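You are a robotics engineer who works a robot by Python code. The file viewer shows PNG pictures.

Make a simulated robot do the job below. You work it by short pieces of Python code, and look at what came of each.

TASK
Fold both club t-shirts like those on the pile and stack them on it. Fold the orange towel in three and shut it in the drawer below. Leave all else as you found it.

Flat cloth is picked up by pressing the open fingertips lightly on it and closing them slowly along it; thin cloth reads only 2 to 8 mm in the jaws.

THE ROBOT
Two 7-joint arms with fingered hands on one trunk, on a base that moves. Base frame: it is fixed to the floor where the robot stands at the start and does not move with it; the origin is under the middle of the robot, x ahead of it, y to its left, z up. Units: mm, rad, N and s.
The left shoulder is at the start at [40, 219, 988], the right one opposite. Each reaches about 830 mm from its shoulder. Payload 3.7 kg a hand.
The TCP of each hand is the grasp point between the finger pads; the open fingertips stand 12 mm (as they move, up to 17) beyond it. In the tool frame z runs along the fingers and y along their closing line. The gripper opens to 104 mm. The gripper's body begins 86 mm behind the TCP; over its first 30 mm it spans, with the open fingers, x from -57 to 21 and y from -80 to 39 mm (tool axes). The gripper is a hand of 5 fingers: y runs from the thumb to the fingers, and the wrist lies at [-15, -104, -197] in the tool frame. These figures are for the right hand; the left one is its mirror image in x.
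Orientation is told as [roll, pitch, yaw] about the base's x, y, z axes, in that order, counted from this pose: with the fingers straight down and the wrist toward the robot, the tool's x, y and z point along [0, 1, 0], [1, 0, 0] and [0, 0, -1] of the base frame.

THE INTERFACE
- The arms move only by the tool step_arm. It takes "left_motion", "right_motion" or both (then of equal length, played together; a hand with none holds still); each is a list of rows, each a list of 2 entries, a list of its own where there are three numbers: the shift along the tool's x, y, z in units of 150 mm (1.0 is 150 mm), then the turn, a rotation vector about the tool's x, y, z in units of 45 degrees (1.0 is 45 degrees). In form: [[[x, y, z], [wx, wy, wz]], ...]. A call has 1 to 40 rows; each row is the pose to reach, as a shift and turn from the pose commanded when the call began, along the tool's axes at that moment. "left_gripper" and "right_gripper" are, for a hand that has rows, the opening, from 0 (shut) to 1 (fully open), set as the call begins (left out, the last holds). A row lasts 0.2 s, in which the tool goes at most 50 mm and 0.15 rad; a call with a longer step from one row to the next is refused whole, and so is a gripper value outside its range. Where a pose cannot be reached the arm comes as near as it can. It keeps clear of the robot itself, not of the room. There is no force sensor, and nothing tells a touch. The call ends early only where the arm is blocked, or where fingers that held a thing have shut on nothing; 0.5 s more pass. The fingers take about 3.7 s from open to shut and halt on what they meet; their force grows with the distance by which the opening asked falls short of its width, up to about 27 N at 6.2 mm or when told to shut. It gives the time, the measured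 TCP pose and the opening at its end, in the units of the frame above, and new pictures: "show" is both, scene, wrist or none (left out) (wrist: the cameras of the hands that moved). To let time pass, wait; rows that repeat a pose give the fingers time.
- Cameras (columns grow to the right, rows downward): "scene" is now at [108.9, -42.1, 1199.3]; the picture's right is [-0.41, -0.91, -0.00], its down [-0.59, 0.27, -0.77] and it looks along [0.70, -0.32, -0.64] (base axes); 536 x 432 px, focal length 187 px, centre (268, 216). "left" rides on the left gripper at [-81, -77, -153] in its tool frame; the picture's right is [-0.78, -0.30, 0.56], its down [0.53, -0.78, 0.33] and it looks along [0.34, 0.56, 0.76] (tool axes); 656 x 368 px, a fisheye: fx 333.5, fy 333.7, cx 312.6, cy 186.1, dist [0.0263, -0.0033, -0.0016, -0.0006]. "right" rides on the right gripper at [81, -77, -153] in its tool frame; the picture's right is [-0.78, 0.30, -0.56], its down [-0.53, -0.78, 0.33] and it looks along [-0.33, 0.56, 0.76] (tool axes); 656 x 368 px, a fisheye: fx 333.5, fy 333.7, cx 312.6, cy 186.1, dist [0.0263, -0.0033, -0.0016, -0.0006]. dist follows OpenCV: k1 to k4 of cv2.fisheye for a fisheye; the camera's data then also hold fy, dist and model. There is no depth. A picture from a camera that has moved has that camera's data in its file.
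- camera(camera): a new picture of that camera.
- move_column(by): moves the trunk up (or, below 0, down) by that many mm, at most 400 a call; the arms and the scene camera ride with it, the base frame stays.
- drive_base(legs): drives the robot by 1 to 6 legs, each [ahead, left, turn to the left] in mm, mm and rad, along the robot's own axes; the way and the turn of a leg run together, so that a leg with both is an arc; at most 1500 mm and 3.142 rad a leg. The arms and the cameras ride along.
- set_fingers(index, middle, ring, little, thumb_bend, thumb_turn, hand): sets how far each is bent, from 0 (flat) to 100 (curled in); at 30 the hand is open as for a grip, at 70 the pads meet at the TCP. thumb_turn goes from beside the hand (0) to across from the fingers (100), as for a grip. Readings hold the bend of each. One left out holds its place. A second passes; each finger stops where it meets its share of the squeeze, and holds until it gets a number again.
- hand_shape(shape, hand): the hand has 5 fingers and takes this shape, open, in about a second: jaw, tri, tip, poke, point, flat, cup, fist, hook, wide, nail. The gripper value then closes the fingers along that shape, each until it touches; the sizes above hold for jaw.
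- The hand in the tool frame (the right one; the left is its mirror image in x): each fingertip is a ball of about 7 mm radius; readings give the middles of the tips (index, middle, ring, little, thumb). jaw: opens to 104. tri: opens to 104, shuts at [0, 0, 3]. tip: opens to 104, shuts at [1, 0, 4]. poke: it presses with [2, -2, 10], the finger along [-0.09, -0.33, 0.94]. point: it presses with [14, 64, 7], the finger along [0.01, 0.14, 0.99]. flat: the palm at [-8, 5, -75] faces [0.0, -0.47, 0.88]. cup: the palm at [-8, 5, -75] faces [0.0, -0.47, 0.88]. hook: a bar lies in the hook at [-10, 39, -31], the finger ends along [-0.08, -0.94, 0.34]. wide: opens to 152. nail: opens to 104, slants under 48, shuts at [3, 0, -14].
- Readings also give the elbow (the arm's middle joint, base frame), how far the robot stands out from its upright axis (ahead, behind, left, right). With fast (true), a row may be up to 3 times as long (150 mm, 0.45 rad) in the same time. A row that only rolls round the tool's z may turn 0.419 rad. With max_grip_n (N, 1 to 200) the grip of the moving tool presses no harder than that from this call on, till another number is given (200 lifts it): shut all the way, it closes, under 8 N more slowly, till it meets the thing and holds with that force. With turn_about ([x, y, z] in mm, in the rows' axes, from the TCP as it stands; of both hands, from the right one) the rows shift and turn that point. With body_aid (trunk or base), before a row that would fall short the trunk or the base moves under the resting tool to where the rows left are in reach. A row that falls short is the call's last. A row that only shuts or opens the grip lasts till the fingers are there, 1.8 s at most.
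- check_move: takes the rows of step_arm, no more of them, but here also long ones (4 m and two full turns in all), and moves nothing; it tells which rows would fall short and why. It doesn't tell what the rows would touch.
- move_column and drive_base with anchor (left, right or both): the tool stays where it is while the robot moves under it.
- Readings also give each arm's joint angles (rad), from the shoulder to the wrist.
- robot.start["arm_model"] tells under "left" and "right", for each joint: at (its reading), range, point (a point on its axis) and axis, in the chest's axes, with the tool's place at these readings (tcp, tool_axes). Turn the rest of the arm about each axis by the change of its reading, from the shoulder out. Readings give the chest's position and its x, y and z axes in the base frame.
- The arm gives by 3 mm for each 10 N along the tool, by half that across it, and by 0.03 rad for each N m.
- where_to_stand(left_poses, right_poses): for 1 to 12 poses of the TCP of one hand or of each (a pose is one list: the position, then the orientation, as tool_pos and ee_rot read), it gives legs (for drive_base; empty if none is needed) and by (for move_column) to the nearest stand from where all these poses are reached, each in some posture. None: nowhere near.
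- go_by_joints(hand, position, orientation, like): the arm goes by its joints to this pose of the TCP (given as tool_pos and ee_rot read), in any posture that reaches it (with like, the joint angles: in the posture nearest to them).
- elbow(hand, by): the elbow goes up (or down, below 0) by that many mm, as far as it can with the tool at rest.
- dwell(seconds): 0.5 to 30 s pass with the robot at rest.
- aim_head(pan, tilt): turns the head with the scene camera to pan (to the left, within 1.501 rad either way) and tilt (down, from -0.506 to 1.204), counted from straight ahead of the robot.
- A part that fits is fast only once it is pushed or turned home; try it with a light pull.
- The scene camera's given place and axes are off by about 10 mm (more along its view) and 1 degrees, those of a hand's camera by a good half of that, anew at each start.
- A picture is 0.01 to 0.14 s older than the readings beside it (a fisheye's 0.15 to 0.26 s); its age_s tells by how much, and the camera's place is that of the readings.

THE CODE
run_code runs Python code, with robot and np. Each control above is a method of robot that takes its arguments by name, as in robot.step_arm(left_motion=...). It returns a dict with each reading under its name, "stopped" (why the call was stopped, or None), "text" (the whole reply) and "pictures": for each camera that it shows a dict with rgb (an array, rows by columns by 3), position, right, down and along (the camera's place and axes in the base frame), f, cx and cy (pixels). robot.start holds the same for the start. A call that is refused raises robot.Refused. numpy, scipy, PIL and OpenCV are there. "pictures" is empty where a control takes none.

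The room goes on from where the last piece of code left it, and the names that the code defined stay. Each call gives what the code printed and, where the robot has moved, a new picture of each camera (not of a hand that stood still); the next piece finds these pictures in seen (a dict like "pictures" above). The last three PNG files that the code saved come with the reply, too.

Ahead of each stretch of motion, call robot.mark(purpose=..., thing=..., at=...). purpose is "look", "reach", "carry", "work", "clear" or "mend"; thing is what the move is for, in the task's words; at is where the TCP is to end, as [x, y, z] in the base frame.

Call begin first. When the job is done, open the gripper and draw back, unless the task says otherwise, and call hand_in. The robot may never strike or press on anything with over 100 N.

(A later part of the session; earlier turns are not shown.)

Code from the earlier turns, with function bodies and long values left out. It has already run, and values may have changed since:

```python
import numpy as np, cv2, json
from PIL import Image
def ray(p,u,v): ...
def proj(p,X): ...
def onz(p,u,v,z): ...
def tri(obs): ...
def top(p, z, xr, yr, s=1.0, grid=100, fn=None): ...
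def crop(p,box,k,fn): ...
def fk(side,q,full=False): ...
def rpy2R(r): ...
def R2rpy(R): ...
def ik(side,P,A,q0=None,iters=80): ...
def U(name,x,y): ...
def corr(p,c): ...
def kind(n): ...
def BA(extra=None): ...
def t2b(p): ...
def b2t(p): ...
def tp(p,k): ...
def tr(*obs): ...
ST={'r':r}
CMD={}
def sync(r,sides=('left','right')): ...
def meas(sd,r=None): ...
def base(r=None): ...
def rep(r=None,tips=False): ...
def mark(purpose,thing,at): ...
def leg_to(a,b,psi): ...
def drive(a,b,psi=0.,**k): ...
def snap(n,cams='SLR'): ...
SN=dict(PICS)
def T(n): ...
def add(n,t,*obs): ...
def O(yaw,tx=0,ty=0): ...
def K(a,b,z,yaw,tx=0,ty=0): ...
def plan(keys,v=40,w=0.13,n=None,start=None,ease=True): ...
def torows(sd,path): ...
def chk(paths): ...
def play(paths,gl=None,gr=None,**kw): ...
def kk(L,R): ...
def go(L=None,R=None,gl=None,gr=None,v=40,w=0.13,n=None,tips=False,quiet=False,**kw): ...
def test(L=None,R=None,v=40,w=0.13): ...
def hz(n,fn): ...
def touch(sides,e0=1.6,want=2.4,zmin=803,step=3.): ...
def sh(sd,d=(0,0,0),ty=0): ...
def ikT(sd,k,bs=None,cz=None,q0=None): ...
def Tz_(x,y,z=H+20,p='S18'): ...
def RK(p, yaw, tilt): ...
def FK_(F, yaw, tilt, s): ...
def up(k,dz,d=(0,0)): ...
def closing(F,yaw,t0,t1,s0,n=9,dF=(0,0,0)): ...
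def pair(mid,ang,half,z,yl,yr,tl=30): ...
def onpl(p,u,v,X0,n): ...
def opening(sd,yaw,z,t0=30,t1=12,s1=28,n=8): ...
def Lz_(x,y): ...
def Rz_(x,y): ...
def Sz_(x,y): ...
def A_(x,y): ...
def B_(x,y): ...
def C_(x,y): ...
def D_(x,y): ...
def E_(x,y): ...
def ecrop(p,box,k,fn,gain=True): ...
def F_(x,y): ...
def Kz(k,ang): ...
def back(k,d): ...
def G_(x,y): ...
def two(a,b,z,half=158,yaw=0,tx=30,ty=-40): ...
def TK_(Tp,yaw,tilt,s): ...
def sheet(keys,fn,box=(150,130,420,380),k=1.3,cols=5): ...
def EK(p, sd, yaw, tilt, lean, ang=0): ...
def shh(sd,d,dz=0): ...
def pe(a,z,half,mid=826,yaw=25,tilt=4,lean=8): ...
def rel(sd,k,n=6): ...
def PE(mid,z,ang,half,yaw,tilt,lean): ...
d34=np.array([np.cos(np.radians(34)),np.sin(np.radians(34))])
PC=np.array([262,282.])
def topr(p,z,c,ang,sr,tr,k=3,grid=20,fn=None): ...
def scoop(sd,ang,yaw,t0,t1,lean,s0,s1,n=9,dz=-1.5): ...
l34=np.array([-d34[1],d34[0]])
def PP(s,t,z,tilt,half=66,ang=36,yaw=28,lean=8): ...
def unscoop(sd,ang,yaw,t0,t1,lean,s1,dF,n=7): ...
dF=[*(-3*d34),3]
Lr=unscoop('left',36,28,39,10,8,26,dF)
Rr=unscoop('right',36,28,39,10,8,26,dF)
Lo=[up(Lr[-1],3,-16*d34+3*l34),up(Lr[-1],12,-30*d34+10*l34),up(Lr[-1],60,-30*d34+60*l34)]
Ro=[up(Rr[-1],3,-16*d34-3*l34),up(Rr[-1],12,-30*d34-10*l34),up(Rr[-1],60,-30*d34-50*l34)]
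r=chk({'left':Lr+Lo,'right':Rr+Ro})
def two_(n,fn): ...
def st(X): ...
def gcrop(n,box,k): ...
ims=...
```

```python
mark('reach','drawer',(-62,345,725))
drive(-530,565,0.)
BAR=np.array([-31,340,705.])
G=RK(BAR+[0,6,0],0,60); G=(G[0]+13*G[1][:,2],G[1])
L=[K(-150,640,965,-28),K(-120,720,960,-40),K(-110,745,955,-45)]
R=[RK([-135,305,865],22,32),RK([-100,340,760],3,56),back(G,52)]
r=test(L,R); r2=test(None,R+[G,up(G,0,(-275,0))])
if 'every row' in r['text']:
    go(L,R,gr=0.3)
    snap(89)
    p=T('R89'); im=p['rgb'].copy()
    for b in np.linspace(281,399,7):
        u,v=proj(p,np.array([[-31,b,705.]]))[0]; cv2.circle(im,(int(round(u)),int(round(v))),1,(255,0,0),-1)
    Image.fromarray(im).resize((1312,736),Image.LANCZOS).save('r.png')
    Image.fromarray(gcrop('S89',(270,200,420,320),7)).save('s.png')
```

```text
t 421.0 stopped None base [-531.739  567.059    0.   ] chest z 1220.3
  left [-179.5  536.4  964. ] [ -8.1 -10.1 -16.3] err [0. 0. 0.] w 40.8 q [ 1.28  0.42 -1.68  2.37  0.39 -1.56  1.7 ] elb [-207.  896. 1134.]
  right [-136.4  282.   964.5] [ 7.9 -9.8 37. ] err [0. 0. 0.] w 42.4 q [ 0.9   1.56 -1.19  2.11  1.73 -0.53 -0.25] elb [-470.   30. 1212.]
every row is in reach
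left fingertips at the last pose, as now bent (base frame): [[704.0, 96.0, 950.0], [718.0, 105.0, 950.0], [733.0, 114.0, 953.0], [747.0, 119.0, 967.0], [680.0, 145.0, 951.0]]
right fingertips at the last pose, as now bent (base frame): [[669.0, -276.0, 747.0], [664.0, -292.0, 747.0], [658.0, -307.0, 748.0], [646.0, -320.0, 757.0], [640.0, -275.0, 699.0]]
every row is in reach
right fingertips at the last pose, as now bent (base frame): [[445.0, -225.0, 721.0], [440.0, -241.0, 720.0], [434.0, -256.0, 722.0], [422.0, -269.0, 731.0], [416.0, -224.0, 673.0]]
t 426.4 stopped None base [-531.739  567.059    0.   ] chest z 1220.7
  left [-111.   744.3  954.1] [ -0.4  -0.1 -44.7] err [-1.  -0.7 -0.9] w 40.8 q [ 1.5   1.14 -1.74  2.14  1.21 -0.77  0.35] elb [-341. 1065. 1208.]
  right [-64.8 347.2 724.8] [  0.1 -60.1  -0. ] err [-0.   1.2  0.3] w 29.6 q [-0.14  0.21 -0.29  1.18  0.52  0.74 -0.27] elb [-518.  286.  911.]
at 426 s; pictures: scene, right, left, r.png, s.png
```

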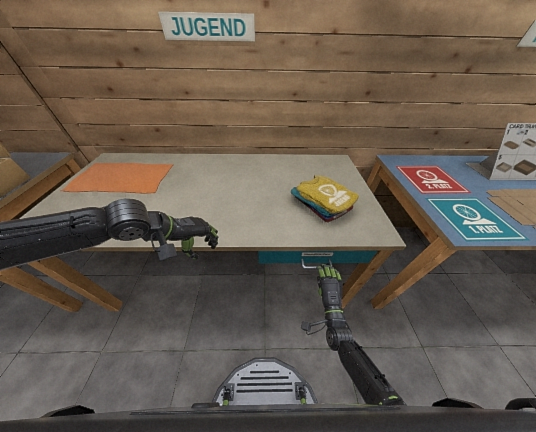

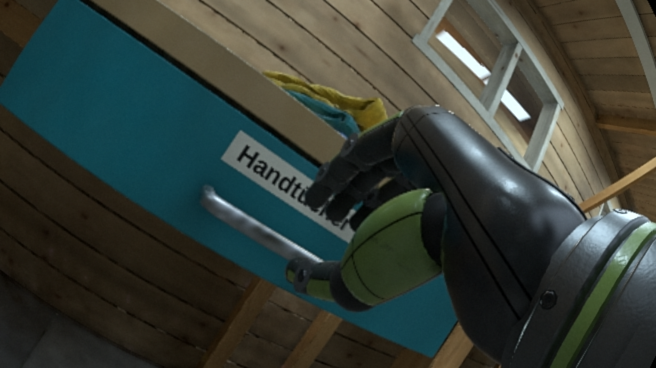

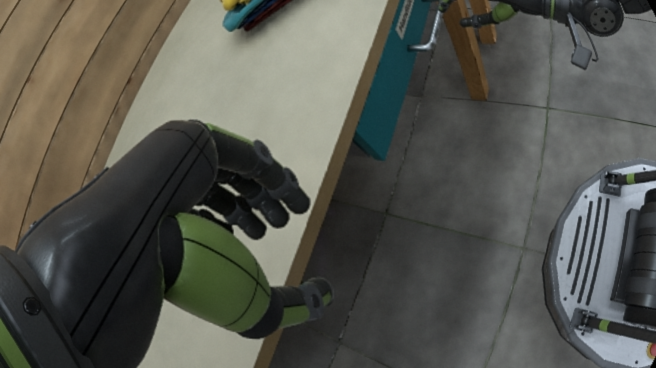

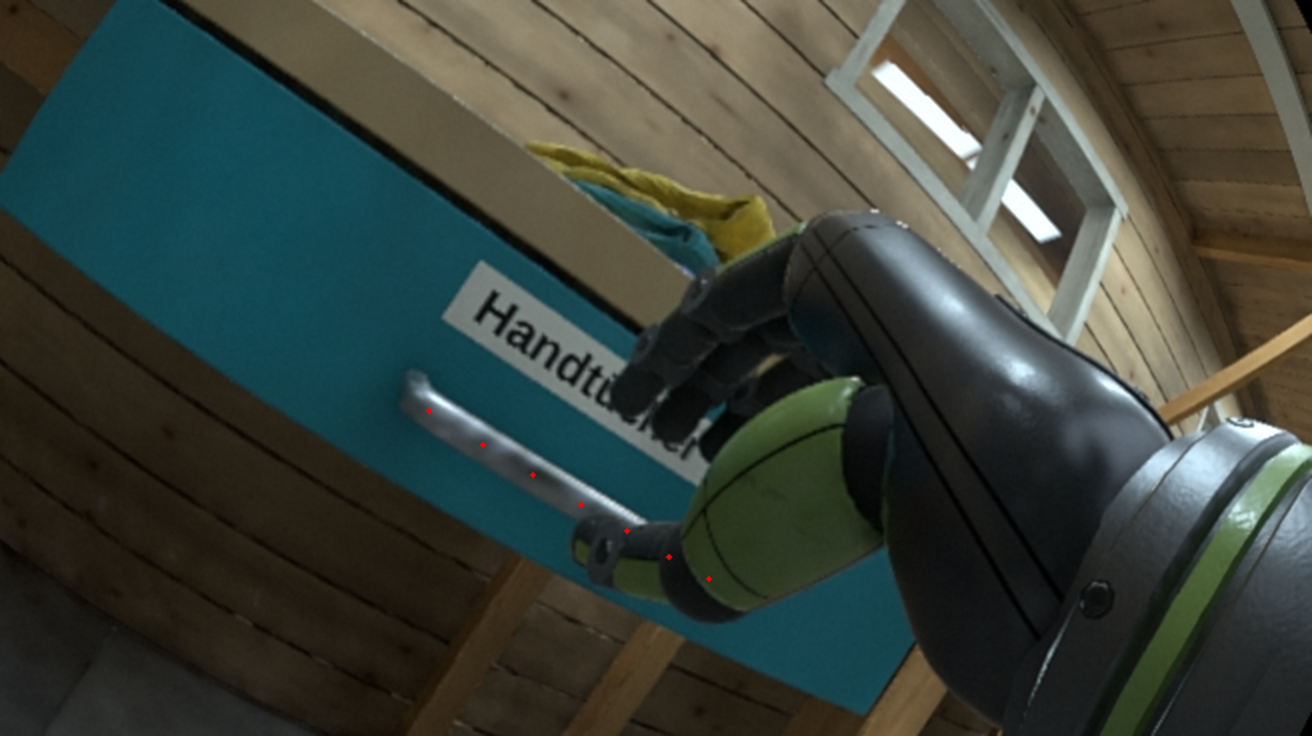

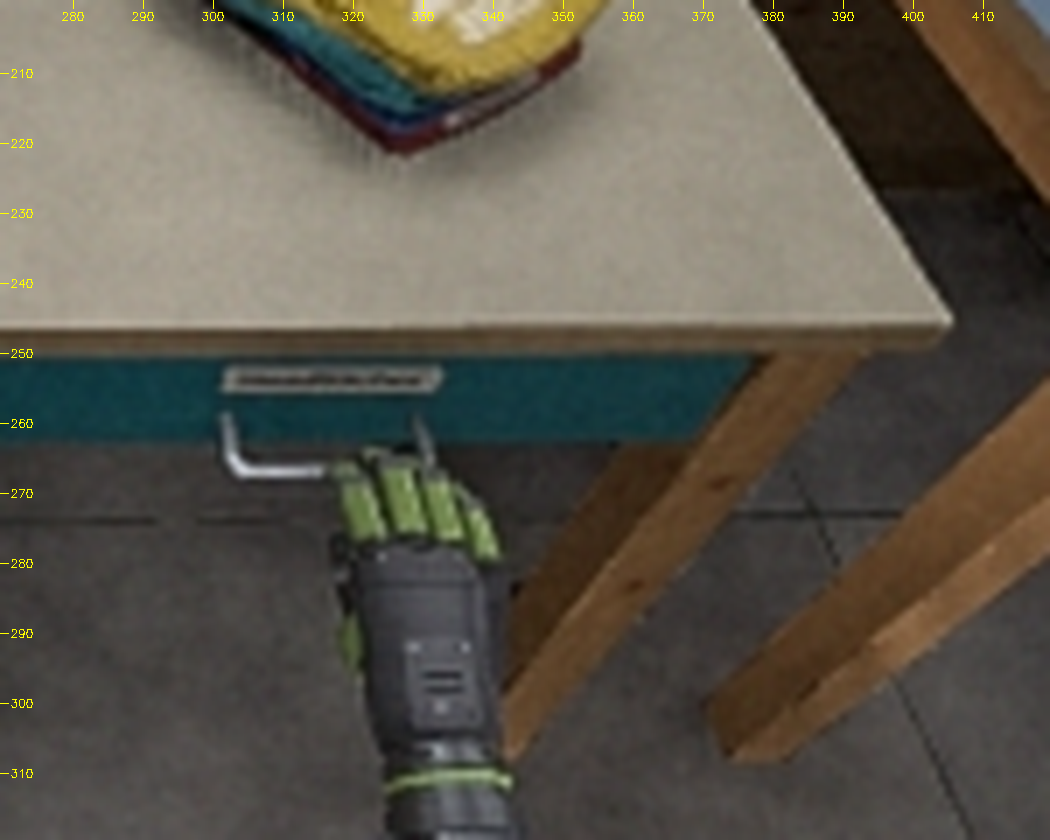

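```python
Image.fromarray(gcrop('L89',(395,0,515,70),10)).save('l.png')
print(tri([(T('R89'),206.5,200.5),(T('S89'),302.8,266.6),(T('L89'),431,48)]))
print(tri([(T('R89'),206.5,200.5),(T('L89'),431,48)]),tri([(T('R89'),206.5,200.5),(T('S89'),302.8,266.6)]))
print('post',tri([(T('R89'),208,190),(T('L89'),410,47.5)]),tri([(T('R89'),208,190),(T('S89'),301.8,259)]))
P,A=meas('right'); print('thumb pred',proj(T('L89'),(P+A@np.array([0,-22,3]))[None]),proj(T('S89'),(P+A@np.array([6,22,4]))[None]))
```

```text
(array([-28.8, 403.7, 704.1]), [0.8, 1.5, 0.9])
(array([-28.5, 404.6, 704.3]), [0.2, 0.2]) (array([-29.8, 403.5, 704.7]), [1.1, 1.1])
post (array([  7.2, 404.4, 706.9]), [0.5, 0.5]) (array([  5.1, 403.2, 707.6]), [1.0, 1.0])
thumb pred [[463.18201183  21.12762184]] [[317.12882973 266.46985032]]
at 426 s; pictures: l.png
```

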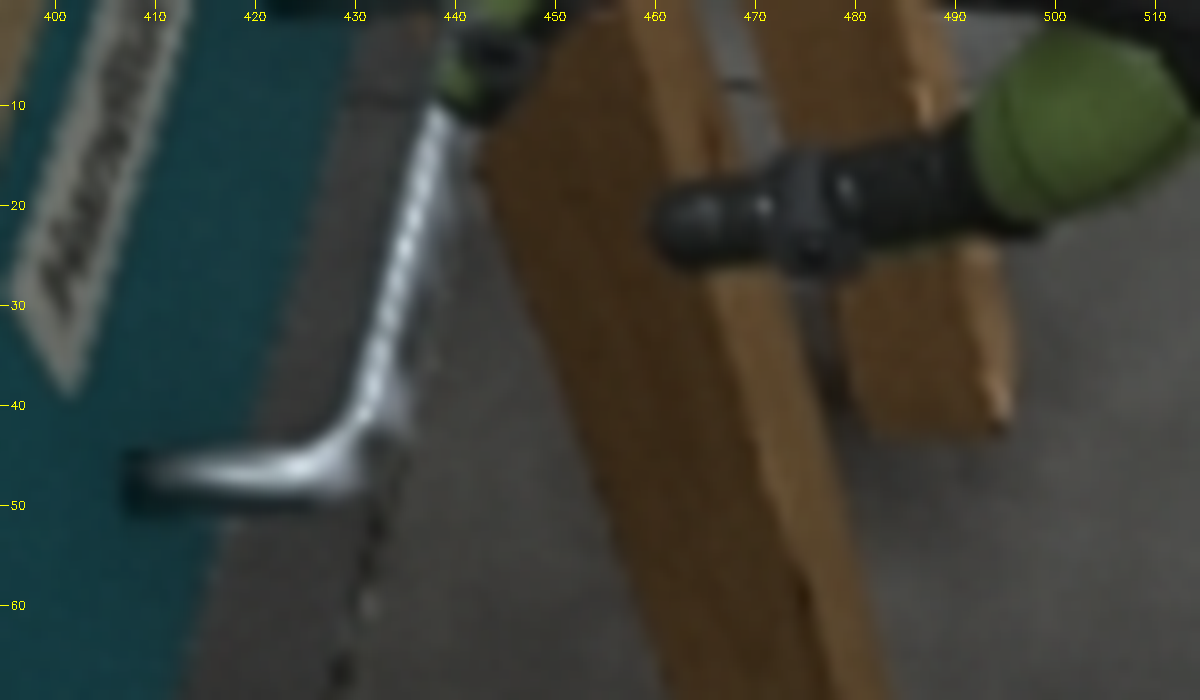

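```python
mark('reach','drawer',G[0])
go(None,[G],v=18,quiet=True)
go(None,[G],gr=0,n=1,tips=True)
mark('work','drawer',G[0]+[-270,0,0])
go(None,[up(G,0,(-14,0))],n=3,tips=True)
snap(90,'RL'); Image.fromarray(gcrop('R90',(160,120,420,330),4)).save('r.png'); Image.fromarray(gcrop('L90',(380,0,500,70),8)).save('l.png')
```

```text
t 430.1 stopped None base [-531.739  567.059    0.   ] chest z 1220.6
  left [-110.5  744.6  953.9] [ -0.4  -0.1 -44.7] err [-0.5 -0.4 -1.1] w 40.8 q [ 1.5   1.14 -1.74  2.15  1.21 -0.77  0.35] elb [-341. 1065. 1208.]
     tips [[-5.9, 26.4, 4.4], [10.4, 27.7, 3.7], [28.0, 27.0, 0.3], [42.6, 30.6, -12.7], [0.2, -26.0, 3.0]] [55.0, 55.0, 55.0, 55.0, 54.0, 100.0]
  right [-18.4 345.  698.2] [ -0.3 -60.1   0.1] err [ 1.4 -1.  -0.3] w 0.0 q [ 0.07  0.18 -0.34  0.86  0.48  0.84 -0.18] elb [-453.  298.  910.]
     tips [[7.0, 6.0, 4.6], [-10.5, 2.9, 2.3], [-28.2, 8.4, 0.5], [-43.1, 12.3, -11.7], [0.3, -5.2, 2.4]] [70.0, 71.0, 69.0, 68.0, 72.0, 100.0]
t 431.2 stopped None base [-531.641  567.081    0.   ] chest z 1220.8
  left [-110.2  744.6  954.1] [ -0.4  -0.1 -44.7] err [-0.2 -0.4 -0.9] w 40.8 q [ 1.5   1.14 -1.74  2.15  1.21 -0.77  0.35] elb [-342. 1066. 1208.]
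     tips [[-5.9, 26.4, 4.4], [10.4, 27.7, 3.7], [28.0, 27.0, 0.3], [42.6, 30.6, -12.7], [0.2, -26.0, 3.0]] [55.0, 55.0, 55.0, 55.0, 54.0, 100.0]
  right [-27.7 344.8 697.9] [ -0.9 -60.    0.7] err [ 6.1 -1.2 -0.6] w 0.0 q [ 0.03  0.18 -0.34  0.9   0.48  0.83 -0.2 ] elb [-464.  296.  909.]
     tips [[6.7, 5.4, 3.6], [-9.8, 4.0, 3.6], [-26.8, 8.5, 0.0], [-42.3, 11.9, -11.9], [1.4, -4.9, 1.1]] [70.0, 71.0, 70.0, 68.0, 70.0, 100.0]
at 431 s; pictures: scene, right, r.png, l.png
```

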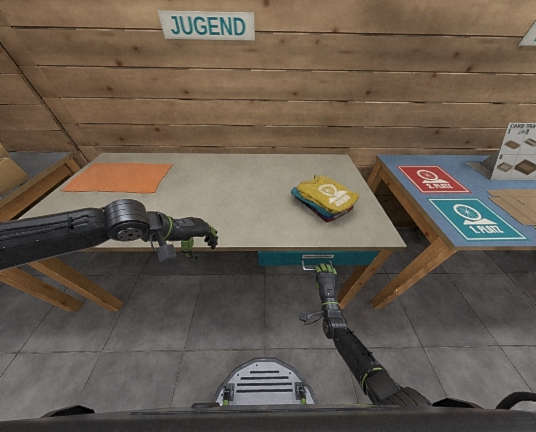

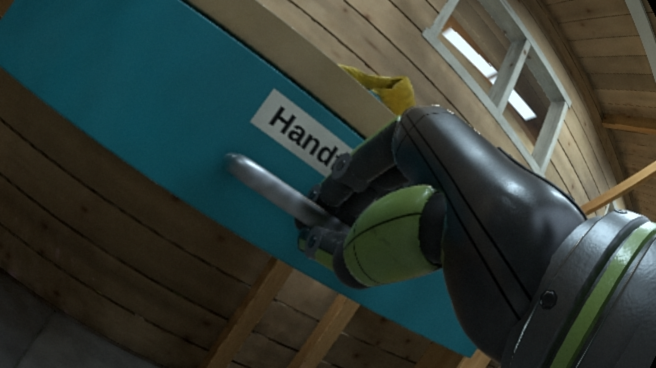

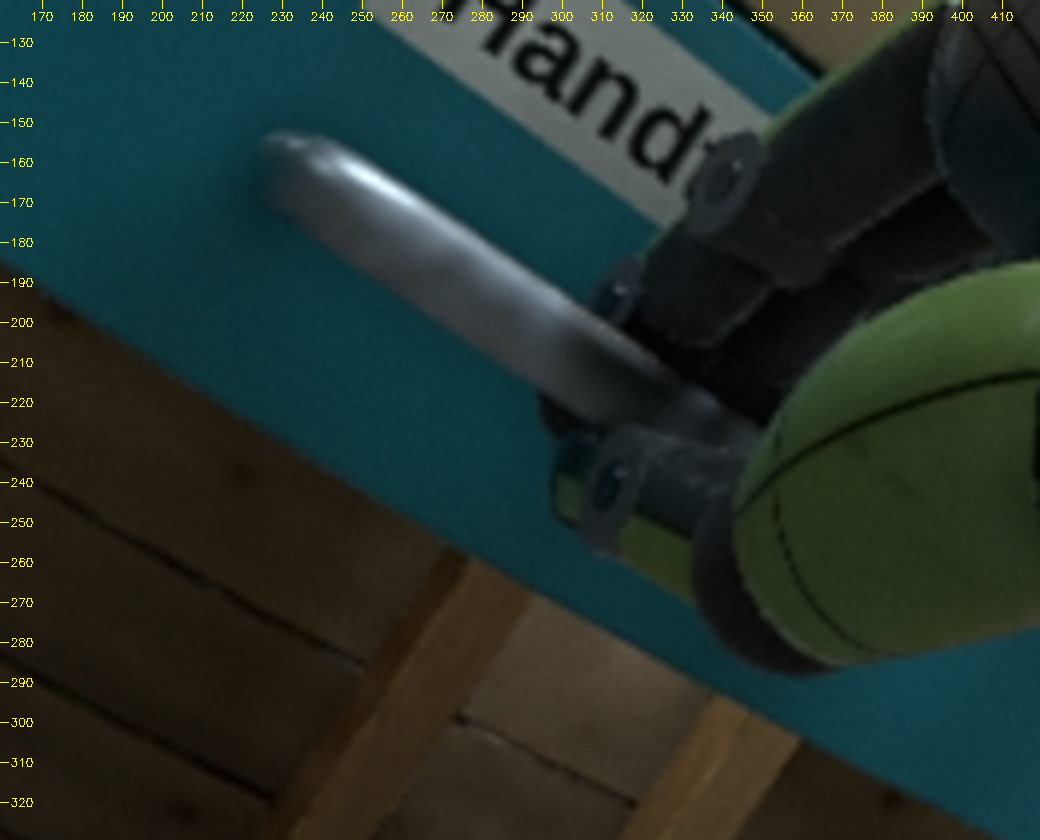

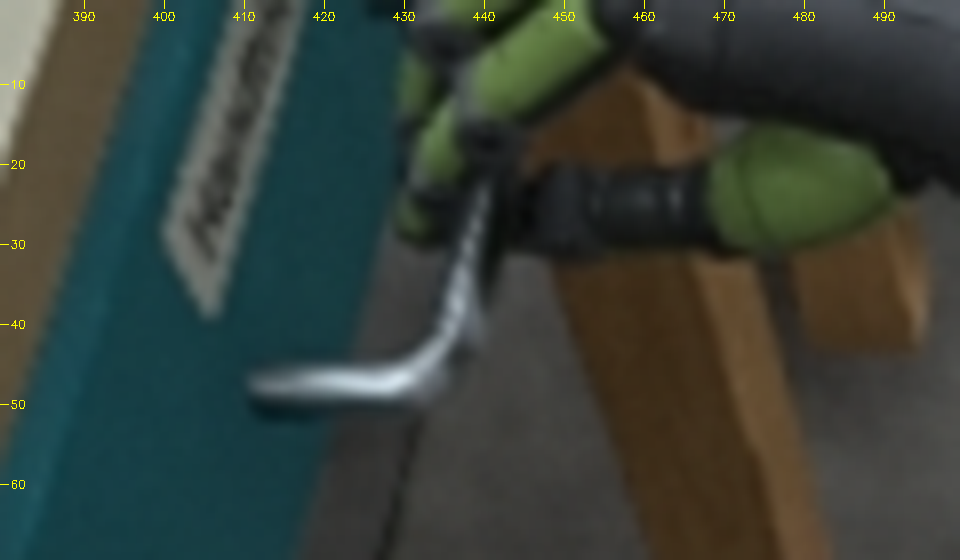

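```python
go(None,[up(G,0,(-170,0))],v=18,tips=True)
snap(91); Image.fromarray(gcrop('S91',(240,220,420,340),6)).save('s.png'); Image.fromarray(SN['L91']['rgb']).resize((1312,736),Image.LANCZOS).save('l.png')
```

```text
t 433.8 stopped None base [-531.739  567.059    0.   ] chest z 1220.6
  left [-110.2  744.6  953.9] [ -0.4  -0.1 -44.7] err [-0.2 -0.4 -1.1] w 40.8 q [ 1.5   1.14 -1.74  2.15  1.21 -0.77  0.35] elb [-342. 1065. 1208.]
     tips [[-5.9, 26.4, 4.4], [10.4, 27.7, 3.7], [28.0, 27.0, 0.3], [42.6, 30.6, -12.7], [0.2, -26.0, 3.0]] [55.0, 55.0, 55.0, 55.0, 54.0, 100.0]
  right [-183.3  345.8  696.3] [ -1.  -59.9   1. ] err [ 6.4 -0.2 -2.2] w 0.0 q [-0.39  0.25 -0.33  1.22  0.5   0.95 -0.26] elb [-592.  275.  928.]
     tips [[6.7, 5.4, 3.6], [-10.7, 2.4, 2.6], [-28.6, 8.7, 0.8], [-43.0, 10.5, -13.4], [-0.4, -5.0, 1.8]] [70.0, 71.0, 70.0, 69.0, 70.0, 100.0]
at 434 s; pictures: scene, right, s.png, l.png
```

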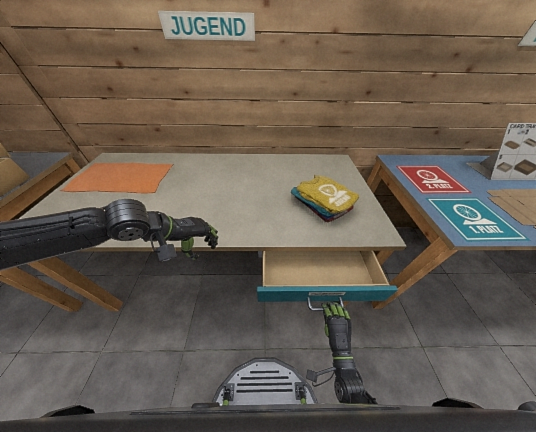

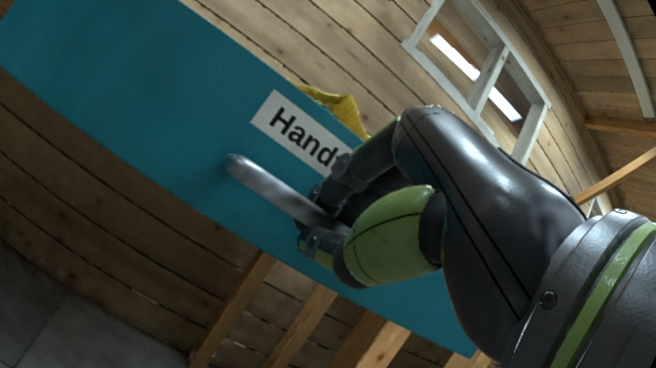

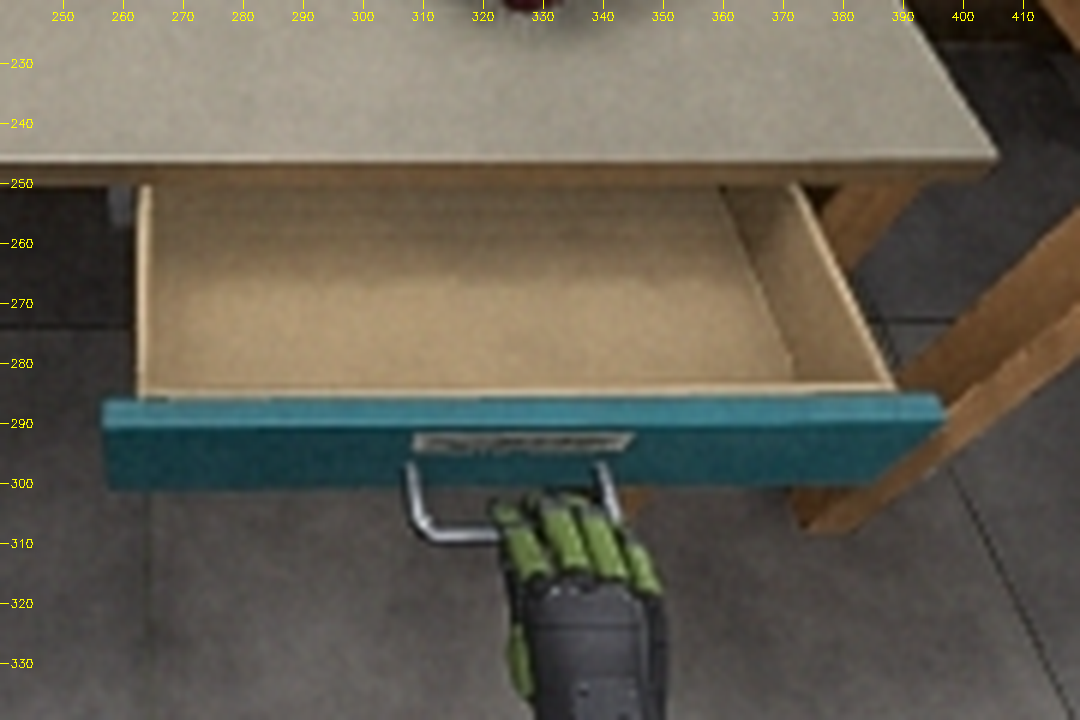

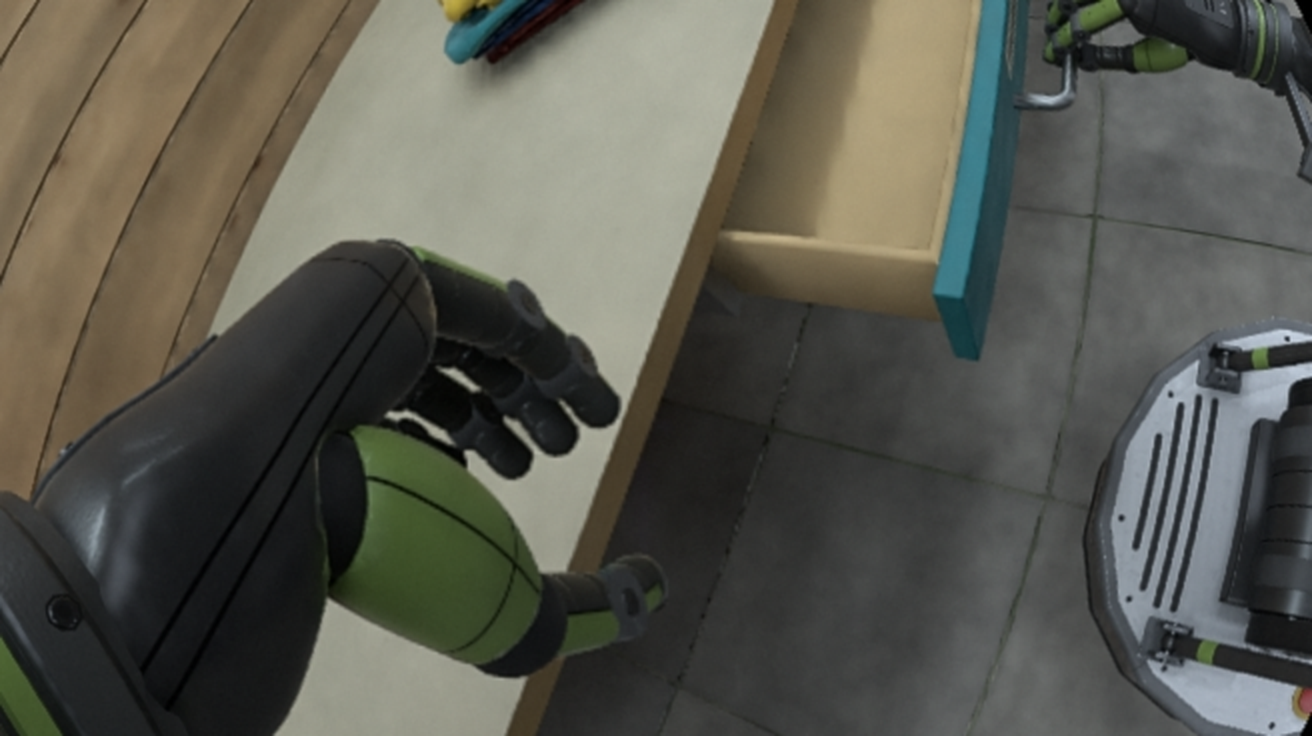

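```python
for d in (215,245,265,285,305):
    r=go(None,[up(G,0,(-d,0))],v=16,quiet=True)
    e=meas('right')[0]-CMD['right'][0]; print(d,e.round(1),r['right_fingertips'][0],r['right_fingertips'][4])
    if e[0]>8.5: break
rep()
snap(92); Image.fromarray(gcrop('S92',(240,220,440,380),5)).save('s.png'); Image.fromarray(SN['L92']['rgb']).resize((1312,736),Image.LANCZOS).save('l.png')
```

```text
215 [ 7.   0.3 -2.9] [5.4, 4.7, 4.0] [-0.4, -5.0, 1.8]
245 [ 6.6  0.1 -3.2] [5.4, 4.7, 4.0] [-0.4, -5.0, 1.8]
265 [ 6.8  0.2 -3.2] [5.4, 4.7, 4.0] [-0.4, -5.0, 1.8]
285 [ 6.5  0.2 -3.5] [5.4, 4.7, 4.0] [-0.4, -5.0, 1.8]
305 [ 7.2  0.2 -3.5] [5.4, 4.7, 4.0] [-0.4, -5.0, 1.8]
t 439.6 stopped None base [-531.739  567.059    0.   ] chest z 1220.6
  left [-110.2  744.5  953.9] [ -0.4  -0.1 -44.7] err [-0.2 -0.5 -1.1] w 40.8 q [ 1.5   1.14 -1.74  2.15  1.21 -0.77  0.35] elb [-341. 1065. 1208.]
  right [-317.5  346.2  695. ] [ -0.8 -59.9   0.8] err [ 7.2  0.2 -3.5] w 0.0 q [-0.65  0.26 -0.34  1.24  0.45  1.2  -0.24] elb [-664.  272.  965.]
at 440 s; pictures: scene, right, s.png, l.png
```

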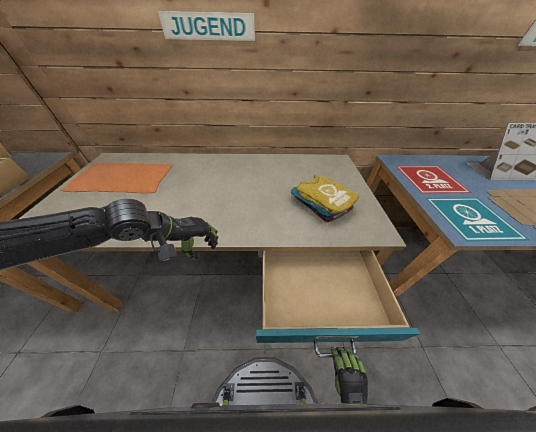

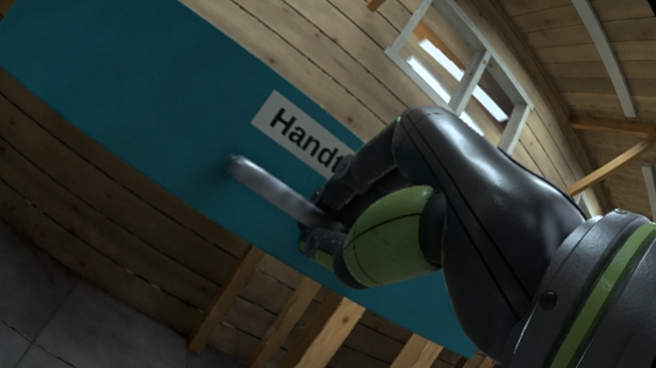

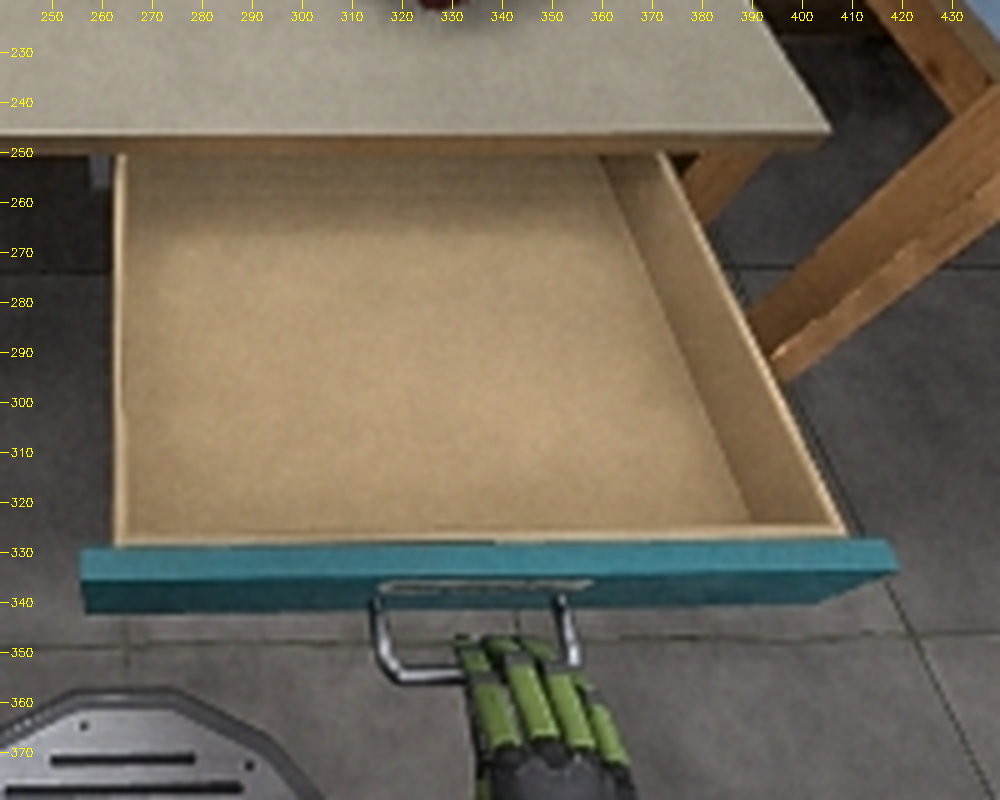

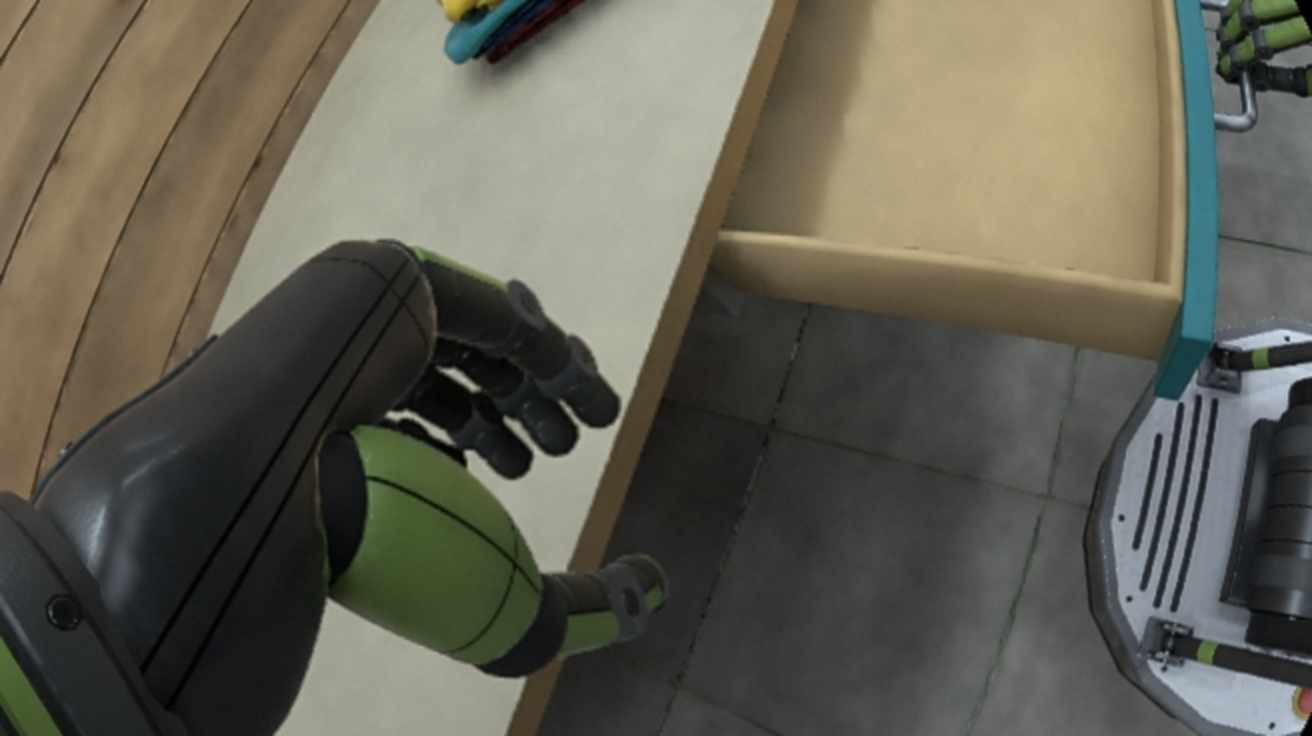

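```python
for d in (320,335,350,365):
    r=go(None,[up(G,0,(-d,0))],n=2,quiet=True)
    e=meas('right')[0]-CMD['right'][0]; print(d,e.round(1),r['right_fingertips'][0],r['right_fingertips'][4])
    if e[0]>8.8: break
rep()
snap(93); Image.fromarray(gcrop('S93',(240,220,440,400),5)).save('s.png'); Image.fromarray(SN['L93']['rgb']).resize((1312,736),Image.LANCZOS).save('l.png')
```

```text
320 [ 6.7  0.  -3.6] [5.4, 4.7, 4.0] [-0.4, -5.0, 1.8]
335 [ 6.8  0.  -3.6] [5.4, 4.7, 4.0] [-0.4, -5.0, 1.8]
350 [ 6.7  0.1 -4. ] [5.4, 4.7, 4.0] [-0.4, -5.0, 1.8]
365 [ 7.2 -0.1 -4. ] [5.4, 4.7, 4.0] [-0.4, -5.0, 1.8]
t 442.6 stopped None base [-531.739  567.059    0.   ] chest z 1220.5
  left [-110.5  744.5  954. ] [ -0.4  -0.1 -44.7] err [-0.5 -0.5 -1. ] w 40.8 q [ 1.5   1.14 -1.74  2.15  1.21 -0.77  0.35] elb [-341. 1065. 1208.]
  right [-377.5  345.9  694.5] [ -0.9 -59.9   0.9] err [ 7.2 -0.1 -4. ] w 0.0 q [-0.74  0.25 -0.35  1.18  0.42  1.34 -0.22] elb [-686.  276.  979.]
at 443 s; pictures: scene, right, s.png, l.png
```

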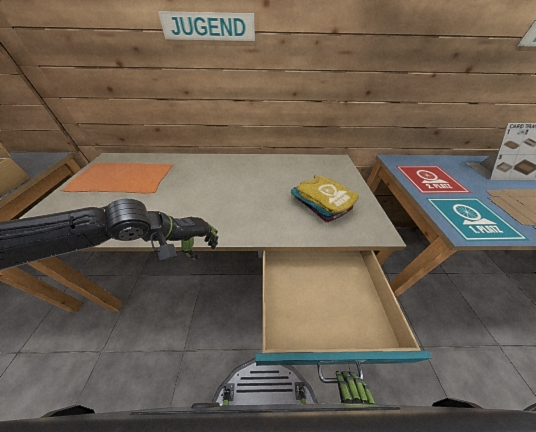

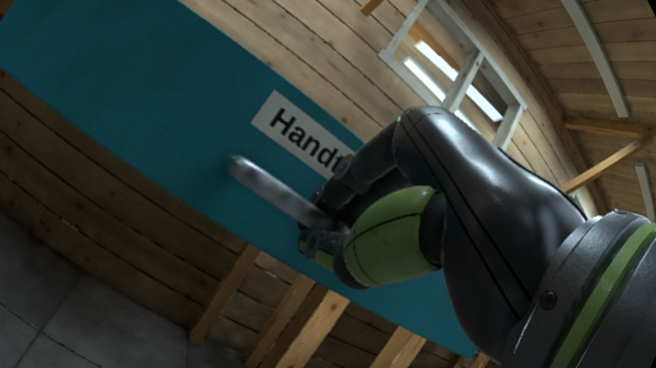

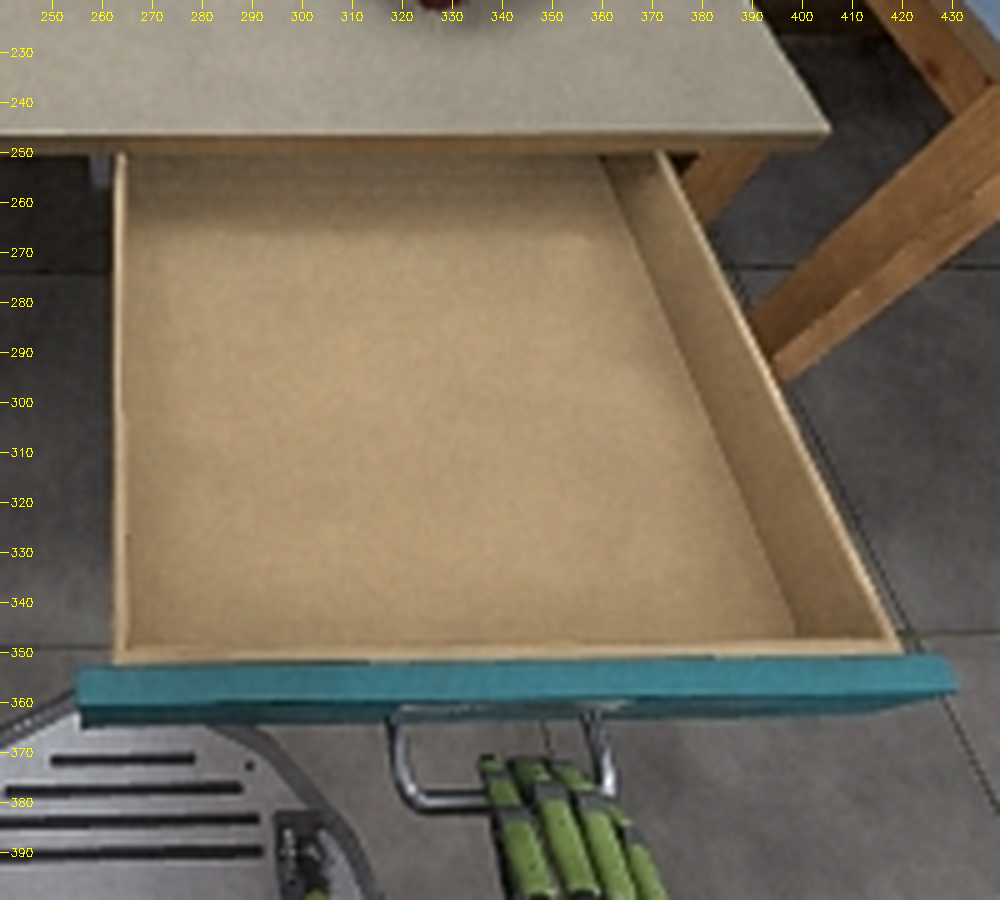

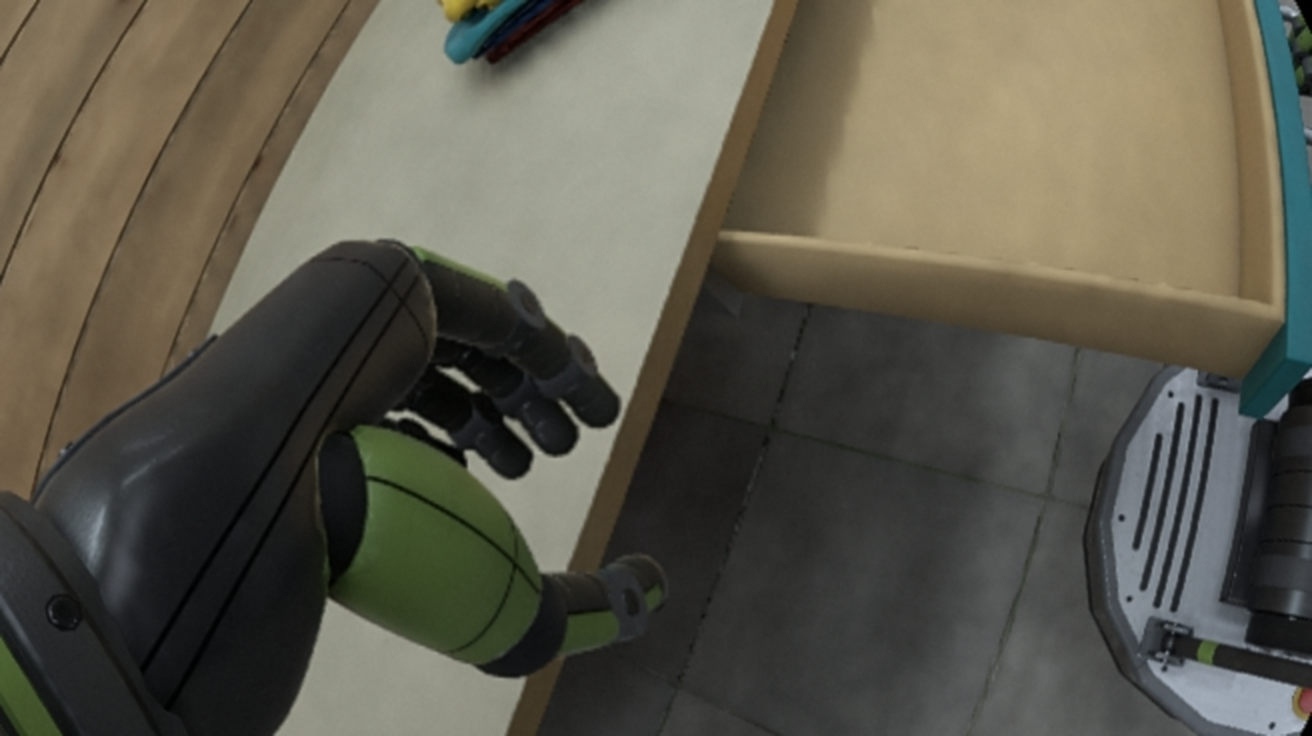

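```python
print('inner top near-left',tri([(T('S93'),265,349),(T('L93'),636,151)]))
print('panel top-left front',tri([(T('S93'),255,360),(T('L93'),651,181)]))
for z in (675,685,695):
    print(z,'floor right line',onz(T('S93'),361.5,254,z).round(),onz(T('S93'),398.5,347,z).round(),' floor/front line by L',onz(T('L93'),619,140,z).round(),onz(T('L93'),612,20,z).round())
for z in (755,765):
    print(z,'right wall top',onz(T('S93'),371.5,251,z).round(),onz(T('S93'),416.5,347,z).round(),'left',onz(T('S93'),264.5,251,z).round(),onz(T('S93'),265,349,z).round())
G2=(np.array([-378.,346,696]),G[1])
R=[back(G2,38),RK([-425,335,790],0,50),RK([-350,325,880],5,28),RK([-200,345,935],12,6),K(-100,365,945,15)]
r=test(None,[G2]+R)
print(ikT('right',R[1]))
top(T('S88'),805,(250,700),(1050,1680),1.6,50,'t1.png'); top(T('S83'),805,(250,700),(1050,1680),1.6,50,'t2.png');
```

```text
inner top near-left (array([-320.9,  561.4,  752.5]), [2.0, 2.0])
panel top-left front (array([-344. ,  588.5,  744.8]), [4.1, 4.1])
675 floor right line [ 50. 112. 675.] [-310.  120.  675.]  floor/front line by L [-316.  510.  675.] [-316.  300.  675.]
685 floor right line [ 44. 118. 685.] [-311.  126.  685.]  floor/front line by L [-314.  515.  685.] [-314.  310.  685.]
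695 floor right line [ 38. 124. 695.] [-313.  132.  695.]  floor/front line by L [-312.  520.  695.] [-312.  320.  695.]
755 right wall top [ 14. 113. 755.] [-323.  114.  755.] left [ 15. 564. 755.] [-323.  563.  755.]
765 right wall top [  7. 120. 765.] [-324.  121.  765.] left [  9. 564. 765.] [-324.  563.  765.]
right hand would fall short: row 8, 9, 10, 11, 12, 13, 14, 15 (row 8: joint 4 at its end (1 is at the shoulder); short by 28.0 mm and 0.087 rad; another posture of the arm reaches the last pose; with body_aid the robot looks for a place from which the rows are in reach)
right fingertips at the last pose, as now bent (base frame): [[625.0, -246.0, 941.0], [623.0, -262.0, 942.0], [630.0, -279.0, 945.0], [633.0, -294.0, 956.0], [616.0, -251.0, 943.0]]
(array([-1.12,  0.55, -0.45,  1.79,  0.74,  1.17, -0.54]), np.float64(0.2), np.float64(0.0))
at 443 s; pictures: scene, t1.png, t2.png
```

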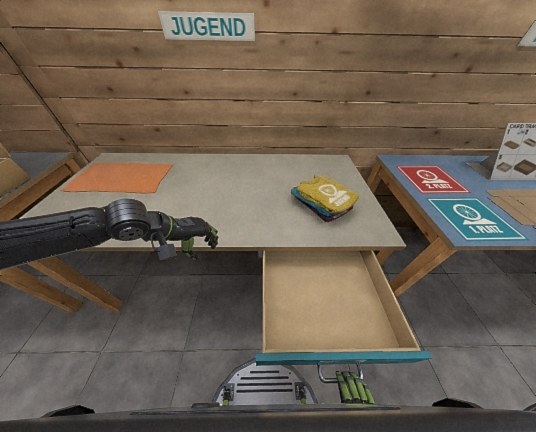

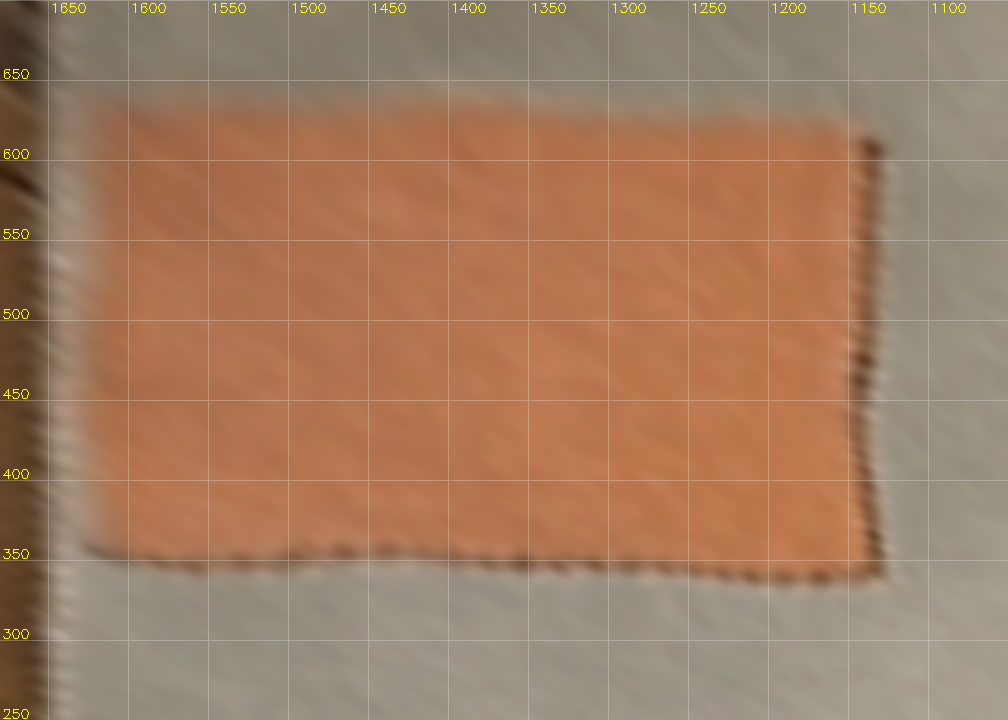

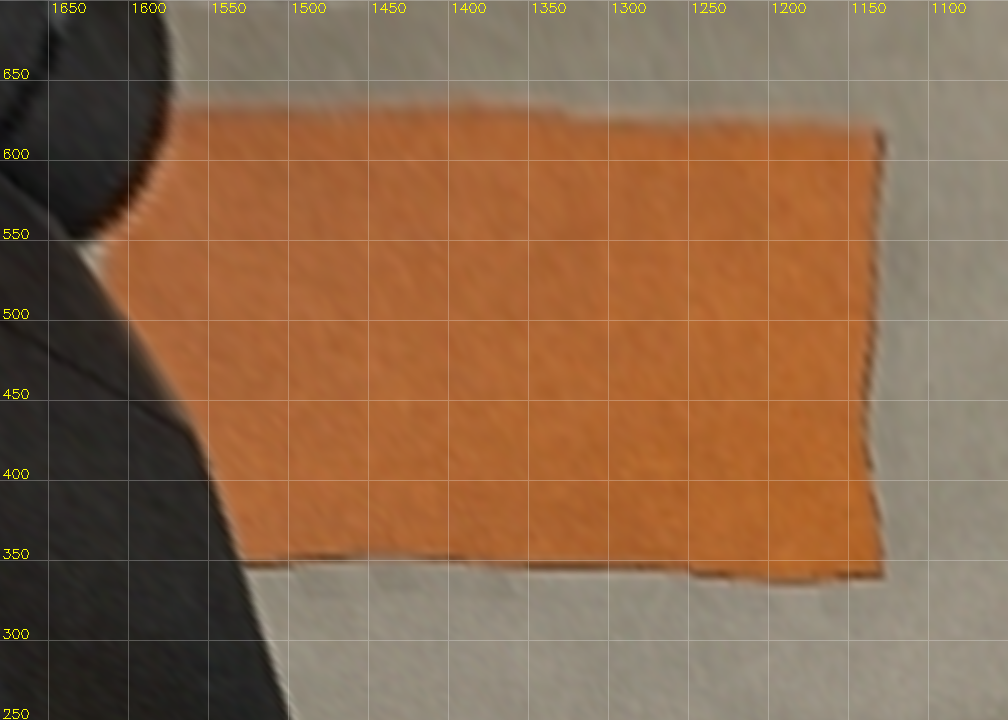

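```python
R=[back(G2,38),RK([-420,338,785],0,59),RK([-345,330,832],0,55),RK([-210,335,880],6,36),RK([-95,350,925],12,10)]
r=test(None,[G2]+R); assert 'every row' in r['text']
mark('clear','drawer',R[-1][0])
go(None,[G2],gr=0.34,n=6,quiet=True)
go(None,R,v=38)
snap(94,'S')
```

```text
every row is in reach
right fingertips at the last pose, as now bent (base frame): [[628.0, -262.0, 922.0], [625.0, -278.0, 923.0], [630.0, -295.0, 927.0], [631.0, -310.0, 938.0], [618.0, -267.0, 922.0]]
t 449.8 stopped None base [-531.739  567.059    0.   ] chest z 1220.2
  left [-110.8  744.6  954.4] [ -0.4  -0.1 -44.7] err [-0.8 -0.4 -0.6] w 40.8 q [ 1.54  1.13 -1.78  2.15  1.22 -0.76  0.36] elb [-340. 1064. 1211.]
  right [-94.9 350.2 924.9] [ -0.  -10.   11.9] err [ 0.1  0.2 -0.1] w 36.4 q [ 0.07  0.24  0.03  2.28  0.35 -1.5  -0.02] elb [-451.  272.  915.]
at 450 s; pictures: scene, right
```

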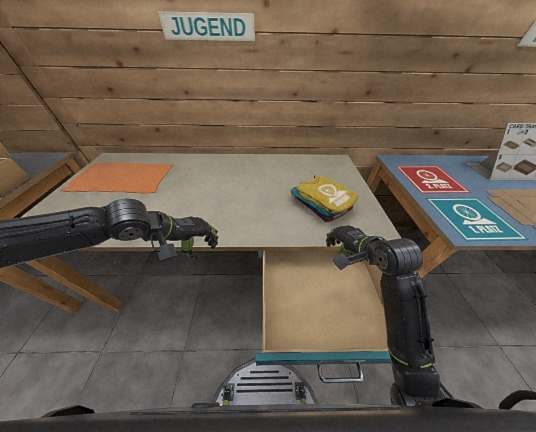

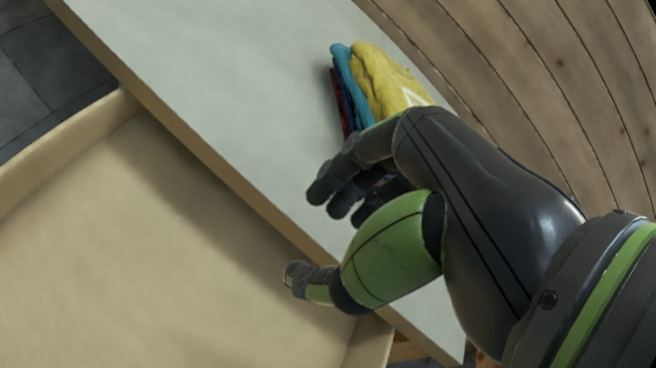

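```python
print('feet',[onz(T('S94'),u,v,0).round() for u,v in [(121,306),(110,311),(81,307),(70,311),(345,309)]])
Image.fromarray(gcrop('S94',(0,220,180,340),6)).save('s.png')
```

```text
feet [array([  60., 1587.,    0.]), array([  27., 1646.,    0.]), array([  56., 1864.,    0.]), array([  30., 1922.,    0.]), array([ 26., -13.,   0.])]
at 450 s; pictures: s.png
```

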